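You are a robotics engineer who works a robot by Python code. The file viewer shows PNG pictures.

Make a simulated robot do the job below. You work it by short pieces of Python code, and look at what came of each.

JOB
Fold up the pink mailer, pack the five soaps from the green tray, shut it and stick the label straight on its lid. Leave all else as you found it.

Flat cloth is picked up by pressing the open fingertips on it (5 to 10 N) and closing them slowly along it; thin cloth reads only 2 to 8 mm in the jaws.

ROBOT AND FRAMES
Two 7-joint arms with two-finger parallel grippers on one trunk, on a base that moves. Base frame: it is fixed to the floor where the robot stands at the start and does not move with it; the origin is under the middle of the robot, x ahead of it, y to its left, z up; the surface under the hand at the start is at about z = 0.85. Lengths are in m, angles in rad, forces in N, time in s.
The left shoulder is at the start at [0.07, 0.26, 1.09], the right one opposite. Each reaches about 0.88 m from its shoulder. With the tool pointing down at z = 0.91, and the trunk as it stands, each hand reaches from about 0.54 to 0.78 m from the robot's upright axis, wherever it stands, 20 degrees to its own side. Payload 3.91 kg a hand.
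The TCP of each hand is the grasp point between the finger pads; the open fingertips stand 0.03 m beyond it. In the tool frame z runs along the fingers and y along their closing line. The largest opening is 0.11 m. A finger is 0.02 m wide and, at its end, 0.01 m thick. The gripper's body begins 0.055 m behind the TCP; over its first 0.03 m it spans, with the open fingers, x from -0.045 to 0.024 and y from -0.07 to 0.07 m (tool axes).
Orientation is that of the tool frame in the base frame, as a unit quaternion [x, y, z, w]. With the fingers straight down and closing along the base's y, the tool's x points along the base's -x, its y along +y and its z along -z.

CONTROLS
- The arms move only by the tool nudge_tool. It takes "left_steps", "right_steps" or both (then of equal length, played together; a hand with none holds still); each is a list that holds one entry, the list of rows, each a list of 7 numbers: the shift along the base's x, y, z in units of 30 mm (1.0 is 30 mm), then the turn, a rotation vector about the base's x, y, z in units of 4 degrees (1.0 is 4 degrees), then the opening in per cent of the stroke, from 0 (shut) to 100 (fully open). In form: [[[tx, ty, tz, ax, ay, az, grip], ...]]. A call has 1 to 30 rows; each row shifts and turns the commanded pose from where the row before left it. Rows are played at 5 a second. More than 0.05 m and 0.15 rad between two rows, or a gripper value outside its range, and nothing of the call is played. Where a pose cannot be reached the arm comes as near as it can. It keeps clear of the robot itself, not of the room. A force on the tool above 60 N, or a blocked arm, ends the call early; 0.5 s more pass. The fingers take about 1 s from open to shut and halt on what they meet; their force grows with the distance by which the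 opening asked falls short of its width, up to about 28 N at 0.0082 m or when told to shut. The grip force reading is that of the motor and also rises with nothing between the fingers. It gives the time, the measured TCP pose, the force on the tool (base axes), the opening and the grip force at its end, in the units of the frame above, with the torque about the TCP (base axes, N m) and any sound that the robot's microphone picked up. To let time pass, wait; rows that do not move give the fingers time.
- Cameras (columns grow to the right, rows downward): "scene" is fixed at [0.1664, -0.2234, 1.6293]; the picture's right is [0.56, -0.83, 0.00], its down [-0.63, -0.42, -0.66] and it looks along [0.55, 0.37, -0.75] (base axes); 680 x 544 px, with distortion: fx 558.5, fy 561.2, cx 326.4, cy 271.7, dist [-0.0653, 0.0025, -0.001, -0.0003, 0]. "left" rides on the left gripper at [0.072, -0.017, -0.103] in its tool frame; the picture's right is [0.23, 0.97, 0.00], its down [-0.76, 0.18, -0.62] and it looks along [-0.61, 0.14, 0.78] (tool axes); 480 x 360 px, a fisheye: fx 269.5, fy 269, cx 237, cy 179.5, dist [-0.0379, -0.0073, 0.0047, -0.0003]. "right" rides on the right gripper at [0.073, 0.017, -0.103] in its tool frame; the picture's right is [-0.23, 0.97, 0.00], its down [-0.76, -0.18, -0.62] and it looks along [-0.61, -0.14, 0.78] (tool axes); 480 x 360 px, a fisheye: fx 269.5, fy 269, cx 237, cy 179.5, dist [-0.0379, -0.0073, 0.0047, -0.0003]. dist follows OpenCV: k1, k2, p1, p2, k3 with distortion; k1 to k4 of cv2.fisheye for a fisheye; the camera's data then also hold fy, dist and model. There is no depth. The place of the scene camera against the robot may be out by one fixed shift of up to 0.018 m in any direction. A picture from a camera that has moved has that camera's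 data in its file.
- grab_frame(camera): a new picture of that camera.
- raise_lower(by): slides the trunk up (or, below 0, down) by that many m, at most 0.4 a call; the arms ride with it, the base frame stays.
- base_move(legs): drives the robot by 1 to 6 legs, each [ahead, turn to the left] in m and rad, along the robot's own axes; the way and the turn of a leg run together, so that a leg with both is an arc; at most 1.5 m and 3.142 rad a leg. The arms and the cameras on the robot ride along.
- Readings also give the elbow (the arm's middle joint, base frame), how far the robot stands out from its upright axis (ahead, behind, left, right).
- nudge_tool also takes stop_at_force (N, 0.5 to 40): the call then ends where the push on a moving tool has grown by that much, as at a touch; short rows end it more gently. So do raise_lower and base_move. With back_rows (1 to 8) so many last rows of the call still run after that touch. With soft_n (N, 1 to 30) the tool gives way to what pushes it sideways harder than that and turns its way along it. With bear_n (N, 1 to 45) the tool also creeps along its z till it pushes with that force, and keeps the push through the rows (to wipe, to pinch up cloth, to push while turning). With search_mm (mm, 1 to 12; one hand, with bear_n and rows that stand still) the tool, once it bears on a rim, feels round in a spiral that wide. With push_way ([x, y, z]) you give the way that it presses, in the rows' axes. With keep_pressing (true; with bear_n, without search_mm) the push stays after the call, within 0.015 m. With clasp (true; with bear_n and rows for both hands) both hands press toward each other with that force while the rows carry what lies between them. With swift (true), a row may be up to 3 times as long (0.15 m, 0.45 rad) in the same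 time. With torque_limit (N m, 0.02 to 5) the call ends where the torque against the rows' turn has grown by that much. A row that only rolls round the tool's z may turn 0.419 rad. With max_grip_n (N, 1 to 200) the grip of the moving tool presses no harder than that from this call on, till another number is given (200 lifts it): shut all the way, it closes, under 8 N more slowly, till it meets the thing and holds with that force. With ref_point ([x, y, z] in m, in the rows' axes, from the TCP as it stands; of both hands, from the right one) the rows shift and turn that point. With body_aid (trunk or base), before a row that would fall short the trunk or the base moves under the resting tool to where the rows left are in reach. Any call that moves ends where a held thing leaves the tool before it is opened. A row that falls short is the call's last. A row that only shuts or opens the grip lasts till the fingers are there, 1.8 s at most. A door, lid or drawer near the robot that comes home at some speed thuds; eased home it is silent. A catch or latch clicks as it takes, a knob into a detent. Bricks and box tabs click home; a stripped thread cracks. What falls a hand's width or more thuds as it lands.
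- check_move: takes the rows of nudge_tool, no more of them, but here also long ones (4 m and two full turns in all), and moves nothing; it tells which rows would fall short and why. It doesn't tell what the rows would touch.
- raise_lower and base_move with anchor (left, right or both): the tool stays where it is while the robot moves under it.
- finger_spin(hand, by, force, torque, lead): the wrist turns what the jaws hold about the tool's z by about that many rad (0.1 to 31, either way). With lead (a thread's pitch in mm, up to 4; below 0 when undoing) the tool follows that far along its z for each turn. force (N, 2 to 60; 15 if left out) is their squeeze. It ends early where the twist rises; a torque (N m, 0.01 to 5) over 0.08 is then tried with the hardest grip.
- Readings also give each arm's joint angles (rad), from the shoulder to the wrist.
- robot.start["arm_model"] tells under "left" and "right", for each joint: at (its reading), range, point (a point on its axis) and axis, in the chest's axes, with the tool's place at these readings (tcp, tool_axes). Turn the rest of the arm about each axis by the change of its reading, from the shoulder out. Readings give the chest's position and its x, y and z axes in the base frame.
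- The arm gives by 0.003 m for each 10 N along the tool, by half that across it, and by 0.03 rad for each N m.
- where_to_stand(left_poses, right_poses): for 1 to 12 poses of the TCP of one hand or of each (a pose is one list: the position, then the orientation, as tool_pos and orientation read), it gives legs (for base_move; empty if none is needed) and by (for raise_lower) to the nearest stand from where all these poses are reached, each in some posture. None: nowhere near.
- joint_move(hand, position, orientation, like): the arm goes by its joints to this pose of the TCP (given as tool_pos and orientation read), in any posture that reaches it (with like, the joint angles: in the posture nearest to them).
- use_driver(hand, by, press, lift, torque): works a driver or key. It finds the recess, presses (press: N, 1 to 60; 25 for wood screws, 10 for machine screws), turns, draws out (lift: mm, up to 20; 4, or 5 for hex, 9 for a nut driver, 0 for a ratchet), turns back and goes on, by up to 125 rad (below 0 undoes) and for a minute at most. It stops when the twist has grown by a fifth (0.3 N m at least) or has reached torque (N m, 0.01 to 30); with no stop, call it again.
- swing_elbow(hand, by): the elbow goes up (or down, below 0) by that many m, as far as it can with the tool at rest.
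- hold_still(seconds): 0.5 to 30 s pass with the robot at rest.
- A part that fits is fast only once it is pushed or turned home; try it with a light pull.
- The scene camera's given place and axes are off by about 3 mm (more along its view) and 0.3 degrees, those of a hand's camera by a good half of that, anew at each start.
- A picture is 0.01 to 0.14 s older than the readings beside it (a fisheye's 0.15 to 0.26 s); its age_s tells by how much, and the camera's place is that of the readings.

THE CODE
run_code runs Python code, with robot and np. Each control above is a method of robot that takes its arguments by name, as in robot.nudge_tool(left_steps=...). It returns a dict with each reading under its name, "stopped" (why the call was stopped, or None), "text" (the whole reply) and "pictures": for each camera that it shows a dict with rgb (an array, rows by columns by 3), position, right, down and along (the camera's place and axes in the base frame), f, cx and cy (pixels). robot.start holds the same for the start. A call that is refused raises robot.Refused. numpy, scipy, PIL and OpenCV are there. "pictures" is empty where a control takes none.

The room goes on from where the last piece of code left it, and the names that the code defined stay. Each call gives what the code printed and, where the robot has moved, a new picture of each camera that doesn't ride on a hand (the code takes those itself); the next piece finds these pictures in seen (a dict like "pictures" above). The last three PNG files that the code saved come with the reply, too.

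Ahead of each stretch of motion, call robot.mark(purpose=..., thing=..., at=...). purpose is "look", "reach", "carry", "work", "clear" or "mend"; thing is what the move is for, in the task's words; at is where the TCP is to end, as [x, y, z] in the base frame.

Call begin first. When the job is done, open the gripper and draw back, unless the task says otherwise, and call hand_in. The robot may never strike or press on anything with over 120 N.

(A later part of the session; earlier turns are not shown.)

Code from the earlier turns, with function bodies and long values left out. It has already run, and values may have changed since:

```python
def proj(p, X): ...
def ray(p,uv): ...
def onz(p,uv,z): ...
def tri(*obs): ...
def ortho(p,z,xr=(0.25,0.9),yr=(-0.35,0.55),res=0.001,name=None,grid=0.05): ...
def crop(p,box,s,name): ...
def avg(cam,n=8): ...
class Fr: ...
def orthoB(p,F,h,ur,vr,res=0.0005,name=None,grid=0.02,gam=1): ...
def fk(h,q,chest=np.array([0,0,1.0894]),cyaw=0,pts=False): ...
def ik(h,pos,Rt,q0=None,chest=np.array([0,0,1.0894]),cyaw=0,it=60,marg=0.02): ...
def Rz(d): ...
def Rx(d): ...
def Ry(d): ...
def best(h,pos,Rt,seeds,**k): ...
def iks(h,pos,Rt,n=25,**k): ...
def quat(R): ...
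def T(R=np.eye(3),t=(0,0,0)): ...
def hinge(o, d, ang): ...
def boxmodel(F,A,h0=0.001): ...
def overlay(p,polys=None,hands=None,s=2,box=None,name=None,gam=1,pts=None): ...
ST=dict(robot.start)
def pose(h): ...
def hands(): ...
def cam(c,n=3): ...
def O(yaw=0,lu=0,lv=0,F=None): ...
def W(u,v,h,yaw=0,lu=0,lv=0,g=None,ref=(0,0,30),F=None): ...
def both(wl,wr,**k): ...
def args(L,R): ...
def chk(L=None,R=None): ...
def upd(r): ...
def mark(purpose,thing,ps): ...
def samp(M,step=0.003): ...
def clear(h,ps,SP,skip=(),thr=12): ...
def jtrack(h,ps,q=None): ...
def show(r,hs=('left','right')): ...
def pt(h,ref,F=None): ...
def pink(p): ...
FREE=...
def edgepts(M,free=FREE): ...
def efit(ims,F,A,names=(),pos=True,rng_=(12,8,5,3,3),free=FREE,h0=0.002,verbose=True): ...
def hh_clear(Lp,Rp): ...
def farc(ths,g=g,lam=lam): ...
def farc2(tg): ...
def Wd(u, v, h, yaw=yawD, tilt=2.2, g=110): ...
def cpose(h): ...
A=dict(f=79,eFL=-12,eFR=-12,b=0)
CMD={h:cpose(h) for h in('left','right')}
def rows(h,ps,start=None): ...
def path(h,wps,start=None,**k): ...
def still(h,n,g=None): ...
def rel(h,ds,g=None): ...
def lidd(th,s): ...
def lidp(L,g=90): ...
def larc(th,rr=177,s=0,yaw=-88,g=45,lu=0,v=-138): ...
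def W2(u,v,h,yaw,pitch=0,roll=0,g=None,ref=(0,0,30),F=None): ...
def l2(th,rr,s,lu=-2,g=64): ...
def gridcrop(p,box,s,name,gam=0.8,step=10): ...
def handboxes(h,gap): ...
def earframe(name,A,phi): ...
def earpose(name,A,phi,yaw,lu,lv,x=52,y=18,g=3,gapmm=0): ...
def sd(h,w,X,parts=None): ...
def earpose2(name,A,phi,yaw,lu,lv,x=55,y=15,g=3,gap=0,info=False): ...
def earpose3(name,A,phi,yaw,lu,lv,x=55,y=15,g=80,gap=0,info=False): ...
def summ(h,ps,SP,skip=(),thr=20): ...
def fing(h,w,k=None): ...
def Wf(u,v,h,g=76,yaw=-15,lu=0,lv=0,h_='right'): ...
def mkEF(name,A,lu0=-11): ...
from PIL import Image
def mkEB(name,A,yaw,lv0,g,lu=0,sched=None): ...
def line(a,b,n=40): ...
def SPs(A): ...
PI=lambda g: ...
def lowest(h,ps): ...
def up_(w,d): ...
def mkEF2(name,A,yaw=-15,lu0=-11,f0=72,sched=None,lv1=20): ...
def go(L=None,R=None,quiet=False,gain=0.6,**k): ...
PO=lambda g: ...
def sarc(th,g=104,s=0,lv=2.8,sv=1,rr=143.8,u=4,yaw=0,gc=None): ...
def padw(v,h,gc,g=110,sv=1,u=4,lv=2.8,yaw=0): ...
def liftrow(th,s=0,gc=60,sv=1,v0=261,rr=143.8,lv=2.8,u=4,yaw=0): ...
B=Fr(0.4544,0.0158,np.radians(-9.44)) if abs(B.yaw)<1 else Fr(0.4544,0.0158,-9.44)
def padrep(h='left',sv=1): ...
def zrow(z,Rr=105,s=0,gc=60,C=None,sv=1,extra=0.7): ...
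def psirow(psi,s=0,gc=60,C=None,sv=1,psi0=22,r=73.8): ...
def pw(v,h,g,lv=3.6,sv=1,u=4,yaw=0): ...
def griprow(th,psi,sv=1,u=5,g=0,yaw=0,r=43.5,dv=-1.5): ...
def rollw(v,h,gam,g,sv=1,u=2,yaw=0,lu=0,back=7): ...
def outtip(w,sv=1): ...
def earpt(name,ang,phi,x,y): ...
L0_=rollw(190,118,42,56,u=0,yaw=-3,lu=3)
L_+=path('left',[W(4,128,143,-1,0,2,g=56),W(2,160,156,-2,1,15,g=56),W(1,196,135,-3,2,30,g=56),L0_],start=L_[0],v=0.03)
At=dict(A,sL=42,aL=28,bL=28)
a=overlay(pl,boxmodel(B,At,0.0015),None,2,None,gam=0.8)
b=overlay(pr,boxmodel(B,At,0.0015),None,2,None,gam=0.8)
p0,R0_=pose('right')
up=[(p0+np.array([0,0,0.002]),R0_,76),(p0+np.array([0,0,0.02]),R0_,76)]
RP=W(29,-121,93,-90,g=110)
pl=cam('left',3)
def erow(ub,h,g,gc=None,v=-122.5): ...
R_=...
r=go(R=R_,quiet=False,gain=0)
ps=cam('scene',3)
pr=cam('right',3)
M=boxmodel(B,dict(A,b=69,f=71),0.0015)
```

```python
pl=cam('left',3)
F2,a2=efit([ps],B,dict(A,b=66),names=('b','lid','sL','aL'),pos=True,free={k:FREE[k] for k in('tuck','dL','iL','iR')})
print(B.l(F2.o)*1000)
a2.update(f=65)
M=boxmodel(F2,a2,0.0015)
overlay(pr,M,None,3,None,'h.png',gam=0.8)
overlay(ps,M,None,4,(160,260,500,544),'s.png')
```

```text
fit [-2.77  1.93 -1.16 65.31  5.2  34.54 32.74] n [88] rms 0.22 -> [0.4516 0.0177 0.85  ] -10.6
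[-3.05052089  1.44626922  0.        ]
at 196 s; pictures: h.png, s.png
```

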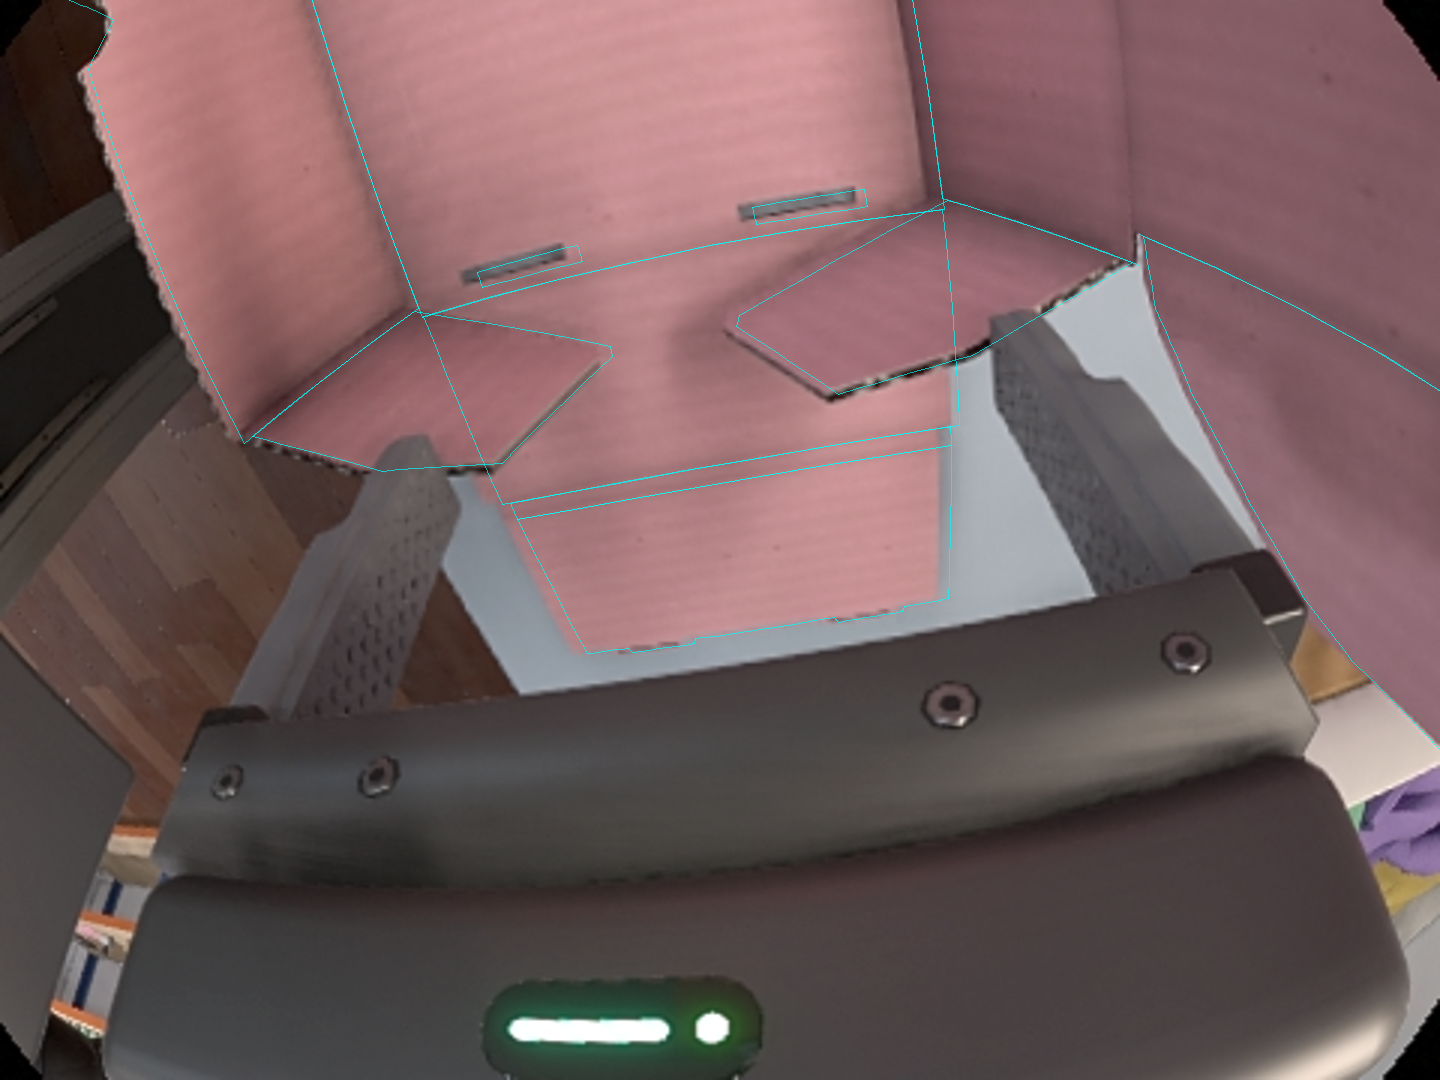

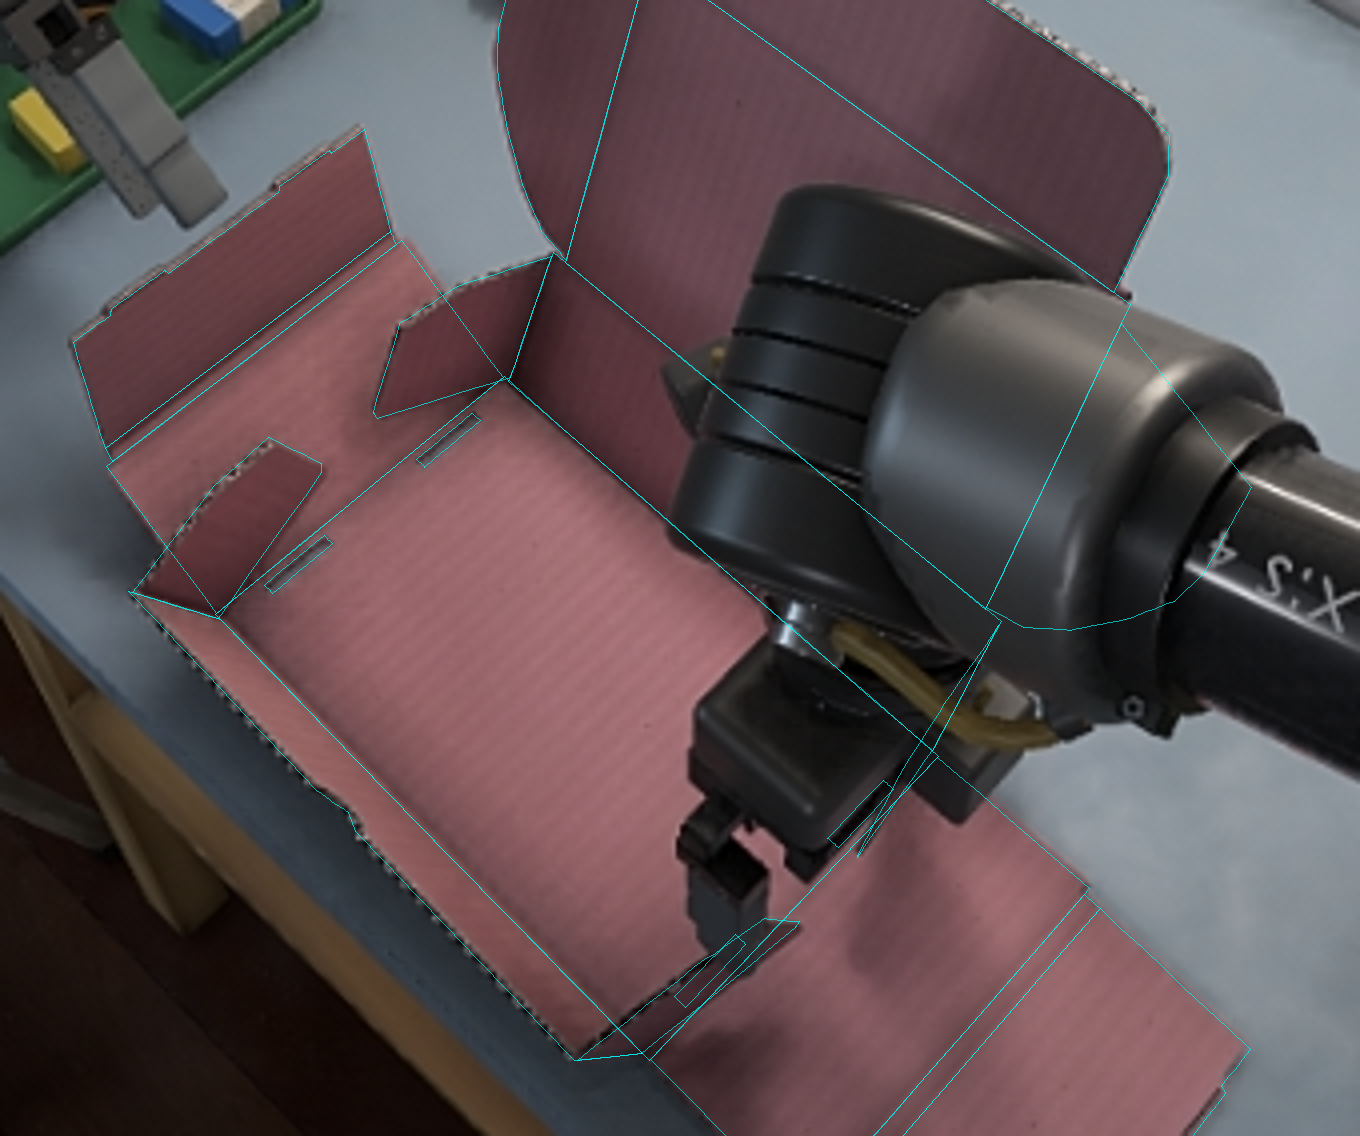

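```python
B=F2; A.update(b=65,f=65,lid=5,sL=38,aL=26,bL=24)
show(r,('right',))
v0=pt('right',(0,0,30))[1]
def earhold(a,dz=0,dg=0):
    t=np.radians(a)
    ub=75+63.4*np.cos(t)-39.3*np.sin(t); hb=1.5+63.4*np.sin(t)+39.3*np.cos(t)
    uf=-75-57.2*np.cos(t)+56.3*np.sin(t)+5; hf=1.5+57.2*np.sin(t)+56.3*np.cos(t)+0.6*(a-65)/25
    hf=min(hf,hb); g=np.hypot(ub-uf,hb-hf); lu=np.degrees(np.arctan2(hb-hf,ub-uf+5))
    w=W((ub+uf)/2,v0,(hb+hf)/2-0.3-dz,-89,lu,g=g); return w,min(110,g+dg)
As=[66.5,69,72,75,78,81,84,87,89.5,91]
R_=[]
for i,a in enumerate(As):
    w,_=earhold(a); _,g=earhold((a+([65]+As)[i])/2); R_.append((w[0],w[1],g))
w,g=earhold(91.5,2.5); R_+=[(w[0],w[1],g)]
w,g=earhold(91.5,5); R_+=[(w[0],w[1],g)]*3
print([round(x[2]) for x in R_],summ('right',R_[-1:],SPs(dict(A,b=91,f=91)),thr=20))
assert 'every row' in chk(R=R_)['text']
r=go(R=R_,gain=0); print(np.array(ST['right_mean force'])@B.R)
ps=cam('scene',3); pr=cam('right',3)
M=boxmodel(B,dict(A,b=90,f=90),0.0015)
overlay(pr,M,None,3,None,'h.png',gam=0.8)
overlay(ps,M,None,3,(140,190,500,544),'s.png')
```

```text
R tip[  11.1 -124.7   77.6] yaw -89.0 lu -0.2 lv 0.3 gap 109.5 gf 0.0 F[ 2.3 -0.9  6.3] T[-0.03  0.2   0.02] q[ 2.18  0.27 -1.93  2.05 -1.13  0.44 -1.2 ]
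t 196.2 chest z 1.0876
[107, 102, 95, 88, 80, 73, 66, 59, 53, 49, 47, 47, 47, 47] {'eFR': (-4.0, 'tip', 0), 'eBR': (-4.9, 'tip', 0), 'lid': (9.4, 'body', 0), 'tuck': (10.4, 'body2', 0), 'dR': (8.7, 'body', 0)}
check 14 rows: every row is in reach
right vs plan [-0.4 -1.7  0.6]
L tip[  3.7 215.5  95.1] yaw -1.4 lu 4.4 lv 41.9 gap 55.8 gf 0.1 F[ 0.7 -0.2 -0.6] T[-0.02 -0.   -0.02] q[ 1.98  0.96 -1.91  1.86 -0.87  0.69  2.49]
R tip[  10.7 -127.    63.5] yaw -89.2 lu 7.5 lv -0.1 gap 47.9 gf 0.0 F[ 1.6 -3.9 24.4] T[ 0.   -0.11  0.04] q[ 2.19  0.24 -1.95  2.16 -1.12  0.27 -1.09]
  | left_mean force: [-0.13, -0.06, 0.12]
  | right_mean force: [1.14, -3.81, 24.14]
t 200.7 chest z 1.0888
[ 1.82169975 -3.53512518 24.14      ]
at 201 s; pictures: scene, h.png, s.png
```

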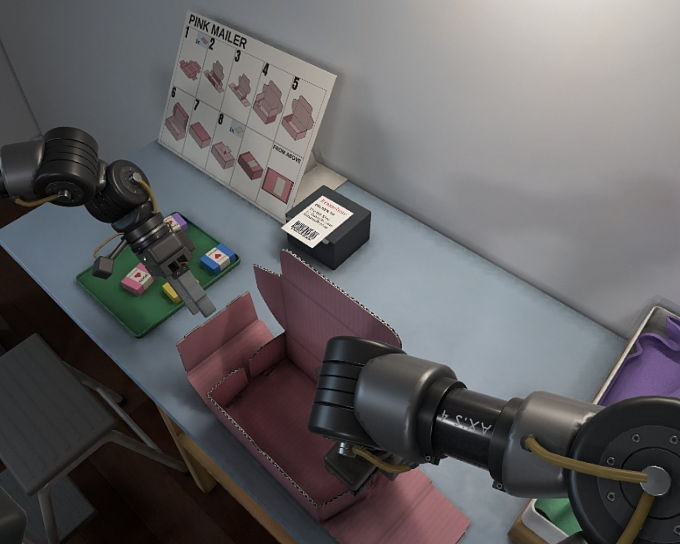

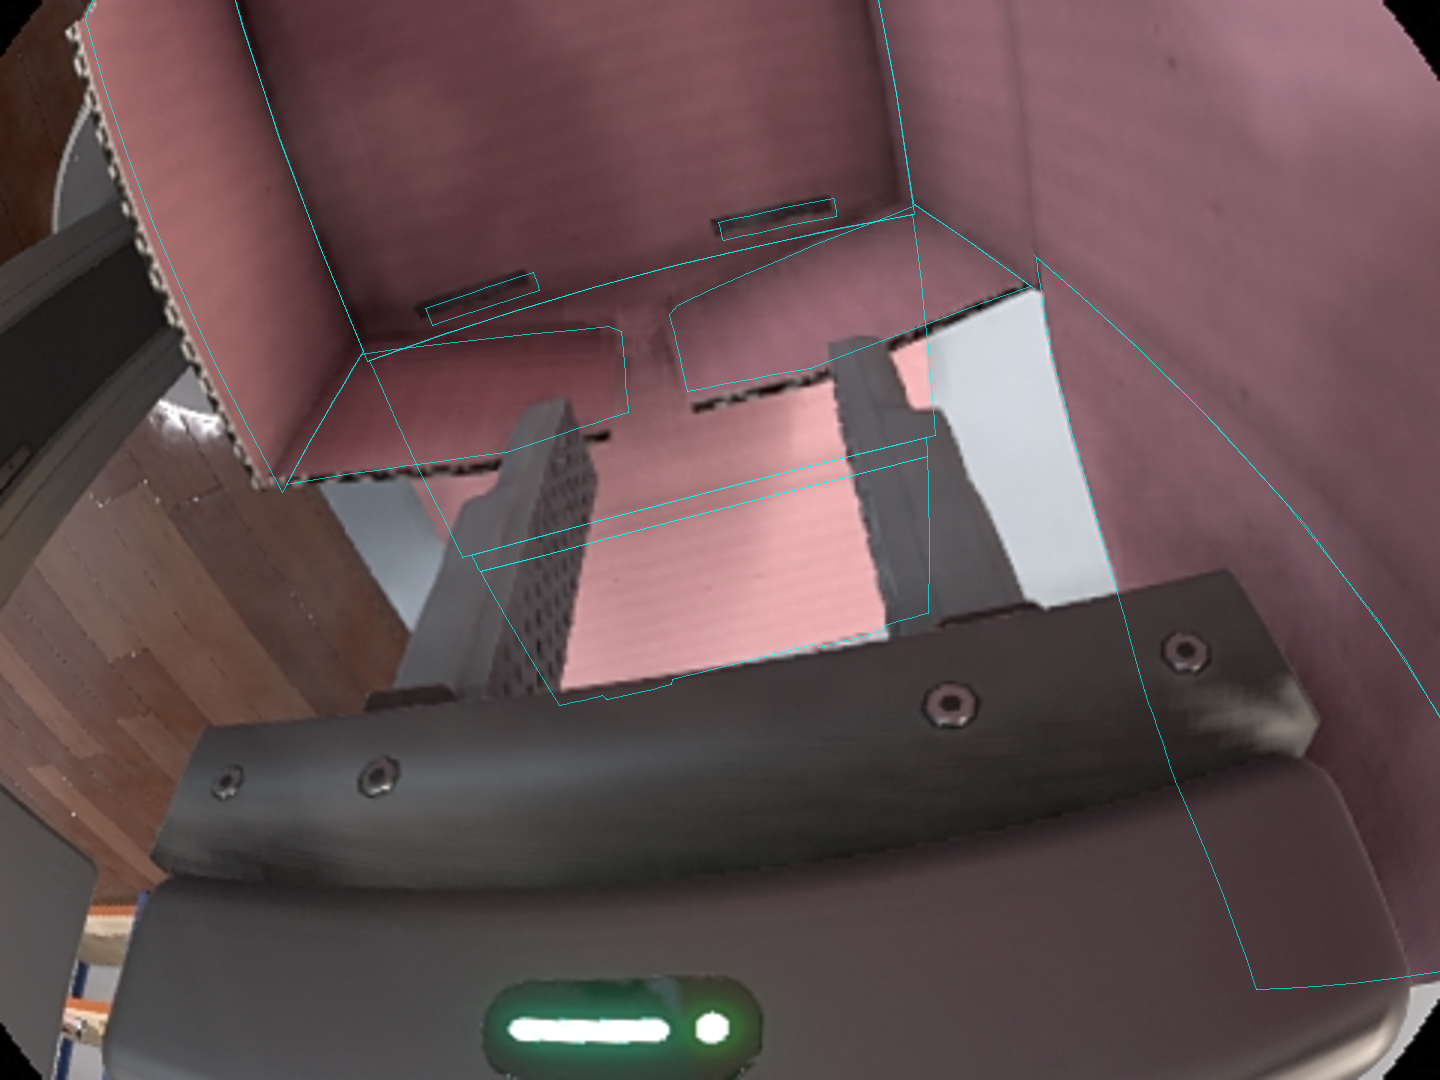

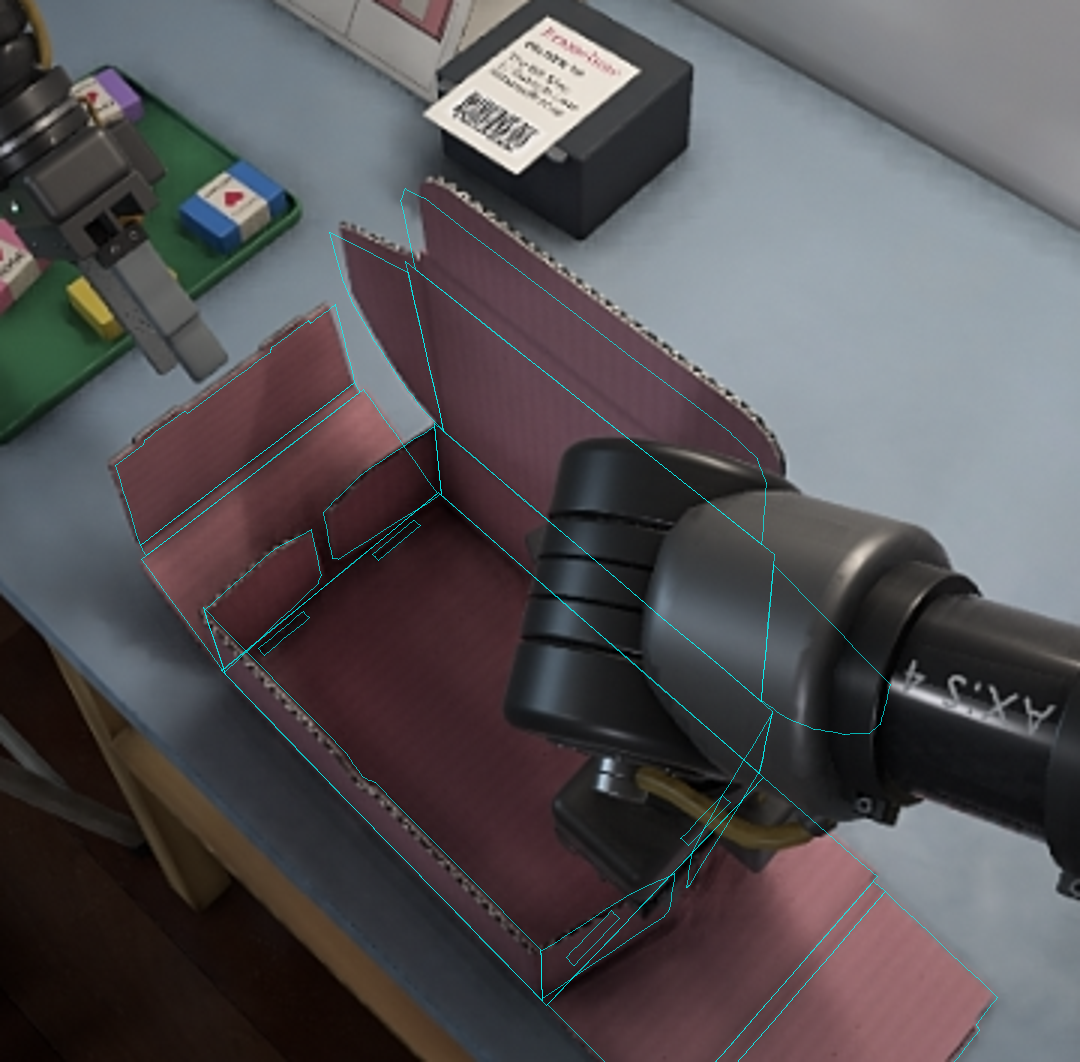

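```python
pl=cam('left',3)
F2,a2=efit([ps],B,dict(A,b=90,f=89,lid=2),names=('lid','sL','aL'),pos=True,free={k:FREE[k] for k in('tuck','dL','iL','iR')})
A.update(b=90,f=89,lid=a2['lid'],sL=a2['sL'],aL=a2['aL'])
overlay(pl,boxmodel(B,A,0.0015),None,2,None,'h.png',gam=0.8)
RL=[(187,108,43,56,7),(178,100,44,56,7),(162,102,45,56,7),(142,106,45,56,7),(121,107,45,56,7),(101,104,45,56,7),(84,97,41,54,7),(72,86,35,53,6),(66,73,28,54,4),(66,60,21,55,1),(69,47,15,51,0),(76,36,10,43,0),(86,28,6,33,0),(97,24,3,21,0),(106,23,1,12,0)]
ws=[rollw(v,h,gm,g,u=0,yaw=-2.5,lu=3,back=bk) for v,h,gm,g,bk in RL]
q=None
for w in ws:
    q,e=jtrack('left',[w],q)
    print(outtip(w),q,e,summ('left',[w],SPs(dict(A,eFL=90,eBL=90)),skip=('iL','sL','aL','eFL','eBL'),thr=15),hh_clear([w],still('right',1))[0])
chk(L=ws);
```

```text
fit [ 0.34  0.16 -0.17  2.49 31.28 31.06] n [88] rms 0.23 -> [0.452  0.0179 0.85  ] -10.78
[  5. 233.  65.] [ 1.96  0.96 -1.92  1.85 -0.85  0.7   2.47] 0.0002 {} 221.5
[  5. 223.  56.] [ 1.92  0.96 -1.91  1.86 -0.81  0.68  2.49] 0.0 {} 215.6
[  5. 207.  58.] [ 1.91  0.95 -1.89  1.88 -0.78  0.66  2.53] 0.0 {} 199.9
[  5. 187.  62.] [ 1.9   0.92 -1.87  1.92 -0.76  0.63  2.59] 0.0 {} 179.9
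[  5. 166.  63.] [ 1.89  0.89 -1.85  1.95 -0.74  0.59  2.64] 0.0 {} 160.3
[  5. 146.  60.] [ 1.87  0.86 -1.84  1.97 -0.72  0.54  2.69] 0.0 {} 143.8
[  5. 130.  57.] [ 1.89  0.8  -1.84  2.   -0.75  0.48  2.74] 0.0 {} 133.2
[  4. 120.  52.] [ 1.93  0.72 -1.85  2.02 -0.81  0.41  2.8 ] 0.0 {} 124.0
[  4. 117.  46.] [ 1.96  0.64 -1.87  2.03 -0.87  0.36  2.85] 0.0 {} 110.8
[  3. 118.  40.] [ 2.    0.55 -1.89  2.03 -0.94  0.32  2.9 ] 0.0 {} 100.4
[  3. 118.  34.] [ 2.02  0.48 -1.92  2.03 -1.    0.29  2.94] 0.0 {} 94.3
[  2. 118.  29.] [ 2.03  0.42 -1.94  2.03 -1.04  0.27  2.97] 0.0 {} 89.7
[  2. 119.  25.] [ 2.04  0.37 -1.96  2.02 -1.08  0.26  2.99] 0.0 {} 86.6
[  1. 118.  23.] [ 2.04  0.35 -1.97  2.02 -1.11  0.25  3.  ] 0.0001 {} 84.4
[  1. 118.  23.] [ 2.02  0.34 -1.94  2.01 -1.17  0.24  3.  ] 0.0001 {} 83.8
check 15 rows: every row is in reach
at 201 s; pictures: scene, h.png
```

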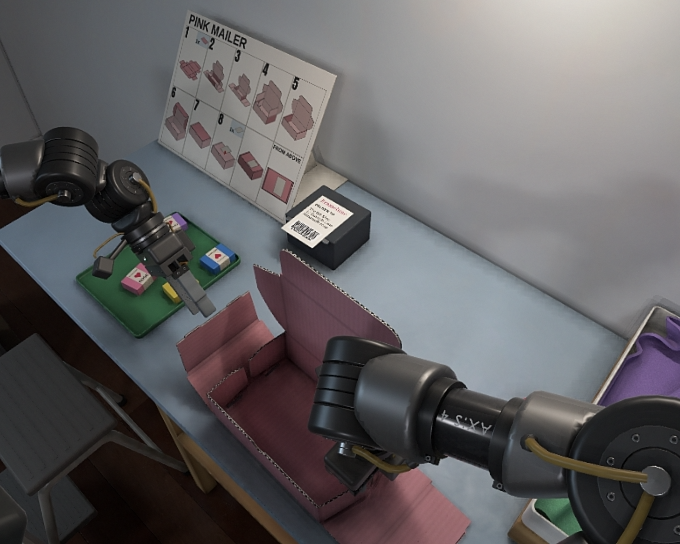

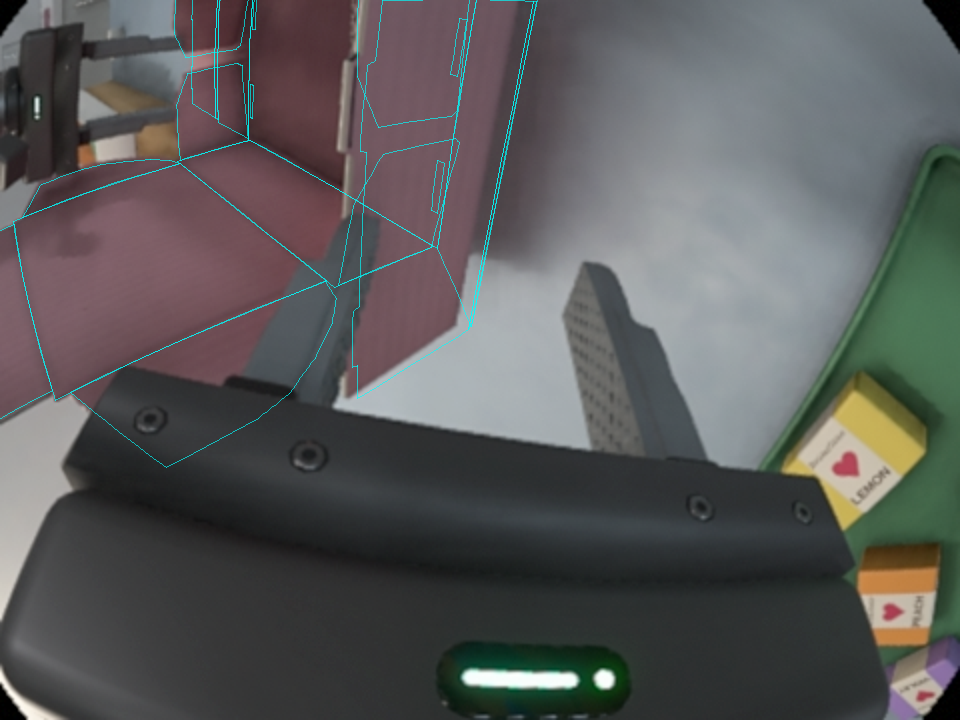

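```python
RL[0]=(189,107,43,56,7); RL[1]=(179,99,44,56,7)
ws=[rollw(v,h,gm,g,u=0,yaw=-2.5,lu=3,back=bk) for v,h,gm,g,bk in RL]
L_=ws[:10]
assert 'every row' in chk(L=L_)['text']
mark('work','roll the left side wall of the pink mailer over its ears',L_)
r=go(L=L_,gain=0)
g=ST['left_finger_gap']*1000; print(pt('left',(0,g/2,30)),pt('left',(0,-g/2,30)))
pl=cam('left',3); ps=cam('scene',3); pr=cam('right',3)
At=dict(A,sL=90,aL=60,bL=42,eFL=90,eBL=90)
overlay(pl,boxmodel(B,At,0.0015),None,2,None,'h.png',gam=0.8)
overlay(ps,boxmodel(B,At,0.0015),None,5,(170,280,350,470),'s.png',gam=0.7)
```

```text
check 10 rows: every row is in reach
left vs plan [ 2.3 -0.9 -0. ]
L tip[ 4.1 92.  50.6] yaw -2.3 lu 3.0 lv 20.7 gap 58.2 gf 0.1 F[0.5 0.2 2.7] T[-0.03  0.01  0.02] q[ 2.    0.55 -1.89  2.02 -0.95  0.32  2.91]
R tip[  10.3 -127.9   63.5] yaw -89.3 lu 7.5 lv -0.1 gap 43.8 gf 0.0 F[-0.5 -3.3 22.3] T[-0.07 -0.13 -0.05] q[ 2.19  0.24 -1.95  2.16 -1.13  0.27 -1.08]
t 203.3 chest z 1.0873
[  5.81708093 119.21254154  40.37652046] [ 2.42847856 64.80880685 60.77237849]
at 203 s; pictures: scene, h.png, s.png
```

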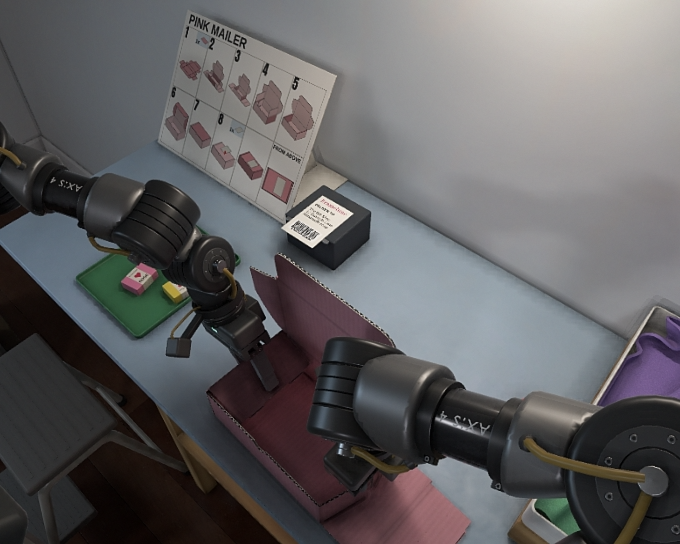

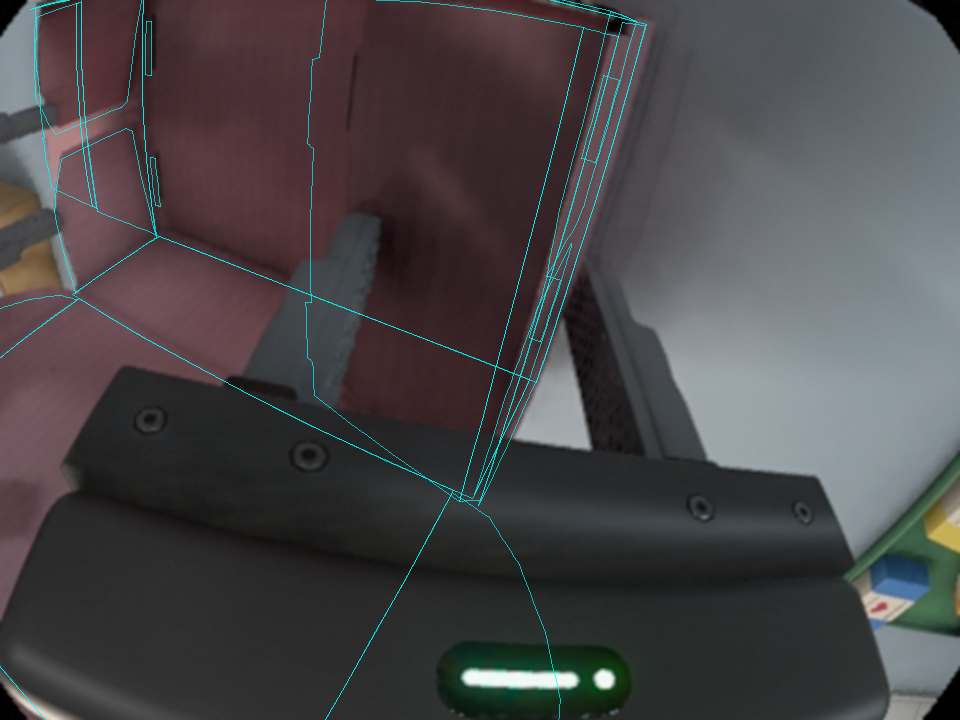

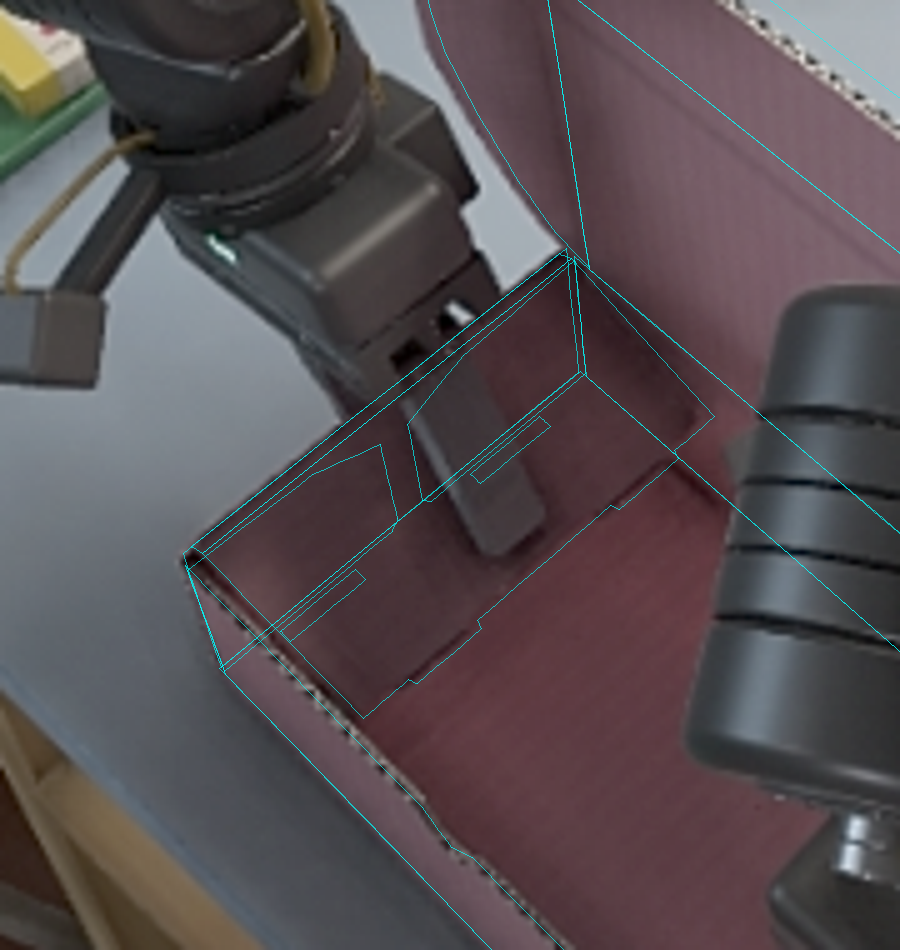

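```python
w2=ws[10:]
gs=[54,48,39,28,18]
L_=[(w[0],w[1],g) for w,g in zip(w2,gs)]
wf=W(0,113.2,21,-2,3,0,g=10)
L_+=[(wf[0],wf[1],10),(wf[0],wf[1],0),(wf[0],wf[1],0),(wf[0],wf[1],0)]
assert 'every row' in chk(L=L_)['text']
r=go(L=L_,gain=0); print(r['text'])
pl=cam('left',3); ps=cam('scene',3); pr=cam('right',3)
At=dict(A,sL=90,aL=90,bL=90,eFL=90,eBL=90)
a=overlay(pl,None,None,2,None,gam=0.6); b=overlay(pr,None,None,2,None,gam=0.6)
Image.fromarray(np.hstack([np.array(a),np.array(b)])).save('h.png')
overlay(ps,boxmodel(B,At,0.0015),None,5,(170,280,350,470),'s.png',gam=0.6)
```

```text
check 9 rows: every row is in reach
left vs plan [ 0.4  1.2 -0.6]
L tip[  1.  114.8  20.6] yaw -1.1 lu 3.2 lv -0.2 gap 8.5 gf 26.0 F[3.2 1.9 1. ] T[-0.14 -0.17  0.27] q[ 2.01  0.33 -1.93  2.01 -1.2   0.23  3.02]
R tip[  10.5 -128.1   63.4] yaw -89.3 lu 7.5 lv -0.1 gap 44.1 gf 0.0 F[ 0.  -4.6 21.1] T[-0.04 -0.15 -0.02] q[ 2.19  0.24 -1.95  2.16 -1.13  0.26 -1.08]
  | left_mean force: [2.04, 0.68, 1.22]
  | right_mean force: [-0.77, -4.65, 21.55]
t 205.9 chest z 1.0899
t: 205.9
left_tool_pos: [0.4721, 0.1306, 0.9006]
left_orientation: [0.102, 0.994, -0.001, 0.028]
left_wrist_force: [3.5, 1.3, 1.0]
left_mean force: [2.04, 0.68, 1.22]
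left_wrist_torque: [-0.17, -0.14, 0.27]
left_finger_gap: 0.0085
left_gripper_force: 26.0
left_joint angles: [2.009, 0.326, -1.93, 2.007, -1.203, 0.232, 3.023]
left_elbow: [0.4106, 0.3533, 1.2343]
right_tool_pos: [0.4345, -0.1094, 0.9431]
right_orientation: [0.764, 0.642, 0.042, 0.05]
right_wrist_force: [-0.8, -4.5, 21.1]
right_mean force: [-0.77, -4.65, 21.55]
right_wrist_torque: [-0.07, -0.14, -0.02]
right_finger_gap: 0.0441
right_gripper_force: 0.0
right_joint angles: [2.187, 0.239, -1.948, 2.162, -1.126, 0.265, -1.082]
right_elbow: [0.3807, -0.3218, 1.2967]
left joints allow a turn about the tool's z of: [6.109, 0.0]
trunk travel left (down, up): [-0.598, 0.342]
robot x, y, heading: [-0.0015, -0.0004, 0.001]
stands out: [0.517, 0.284, 0.422, 0.397]
chest position: [-0.0017, -0.0003, 1.0899]
chest axes: [[1.0, 0.0002, 0.0013], [-0.0002, 1.0, 0.0], [-0.0013, 0.0, 1.0]]
at 206 s; pictures: scene, h.png, s.png
```

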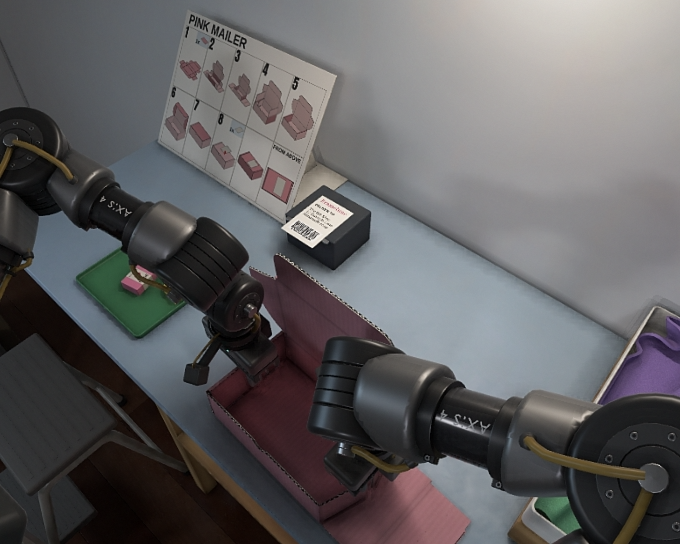

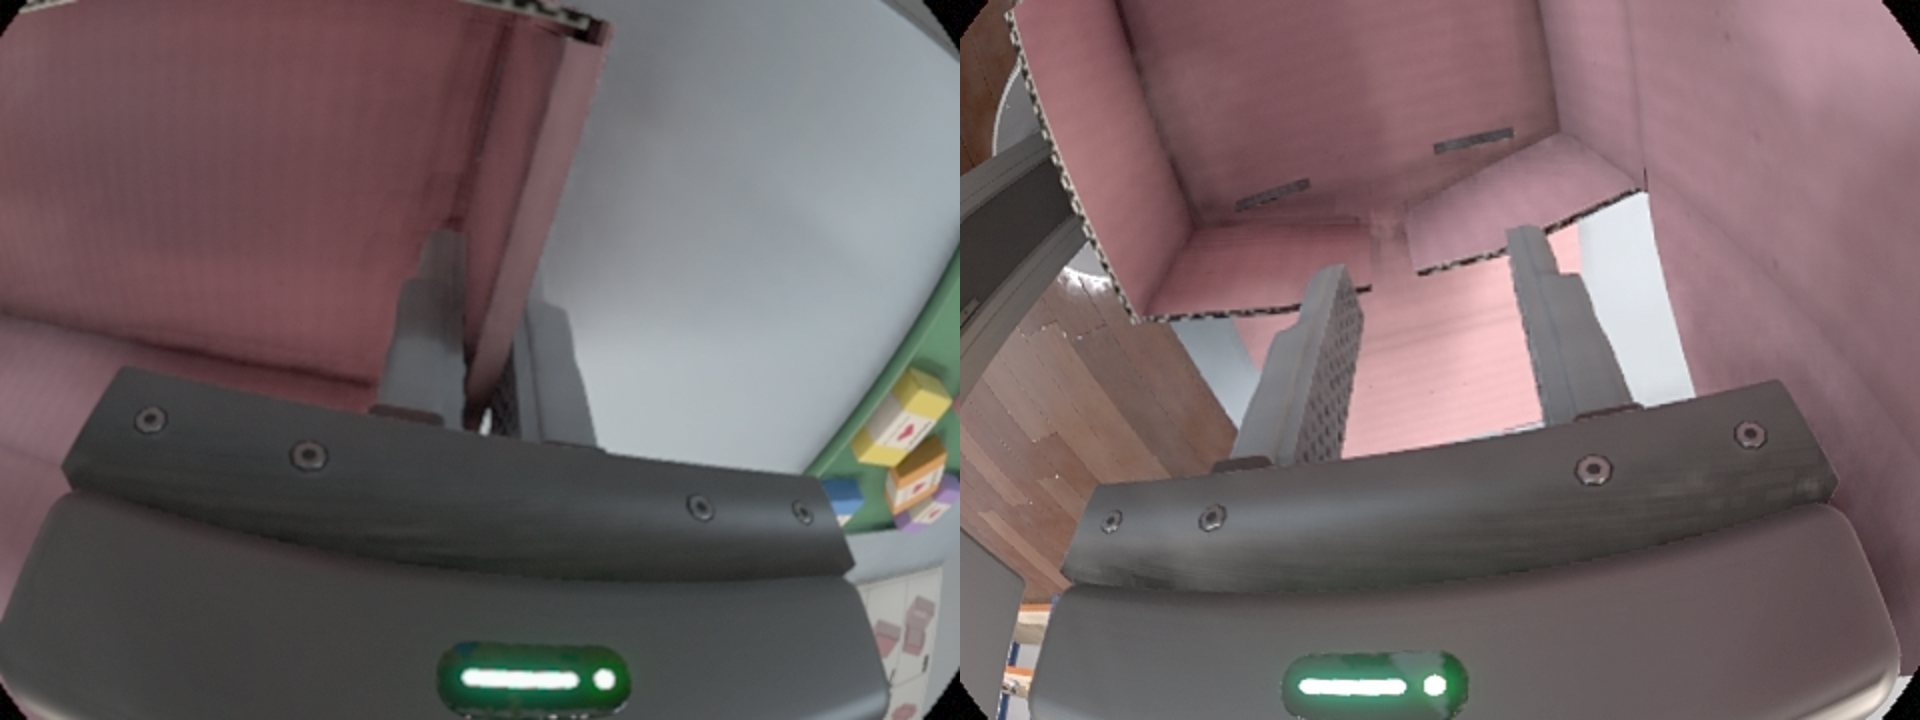

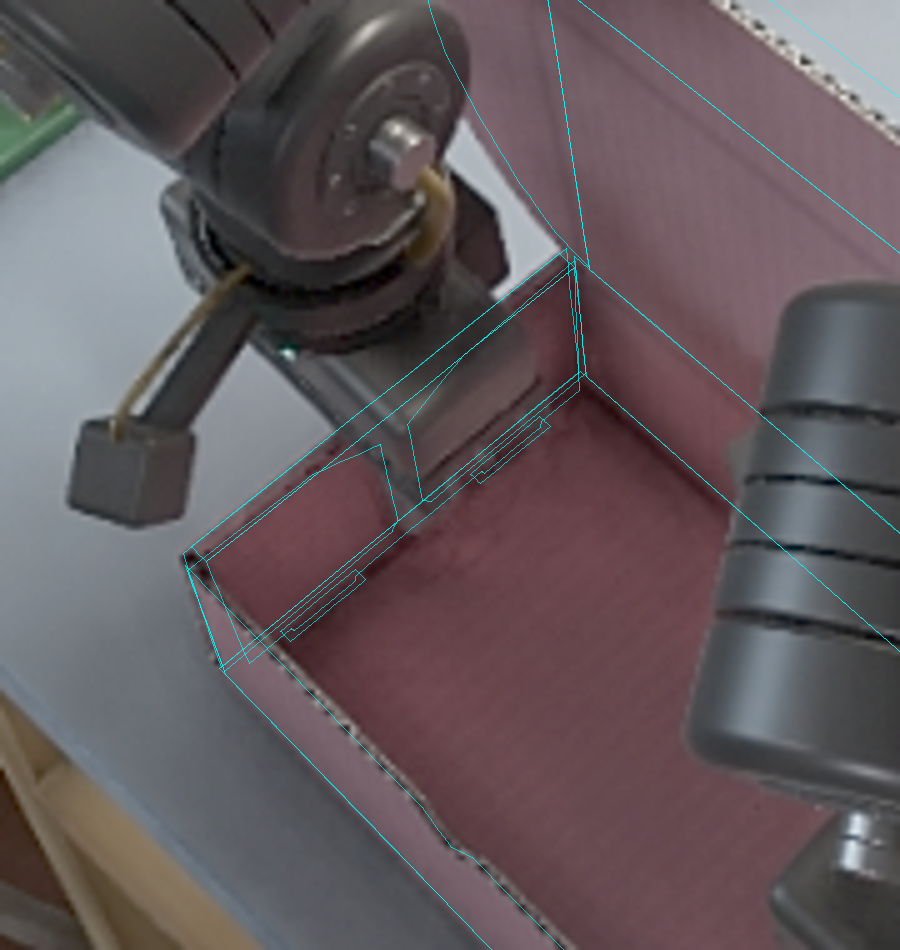

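```python
pl=cam('left',8); ps=cam('scene',8)
def stretch(p,box,s,polys=None):
    q=dict(p); a=p['rgb'].astype(float); c=a[box[1]:box[3],box[0]:box[2]]; lo,hi=np.percentile(c,1),np.percentile(c,90)
    q['rgb']=(np.clip((a-lo)/(hi-lo),0,1)**0.8*255).astype(np.uint8); return overlay(q,polys,None,s,box)
M=boxmodel(B,dict(At,f=90,b=91),0.0015); Ms={k:M[k] for k in('aL','iL','slot0','slot2','sL')}
a=stretch(pl,(200,0,320,130),7); b=stretch(pl,(200,0,320,130),7,Ms)
Image.fromarray(np.hstack([np.array(a),np.array(b)])).save('h.png')
a=stretch(ps,(200,320,300,420),9); b=stretch(ps,(200,320,300,420),9,Ms)
Image.fromarray(np.hstack([np.array(a),np.array(b)])).save('s.png')
```

```text
at 206 s; pictures: h.png, s.png
```

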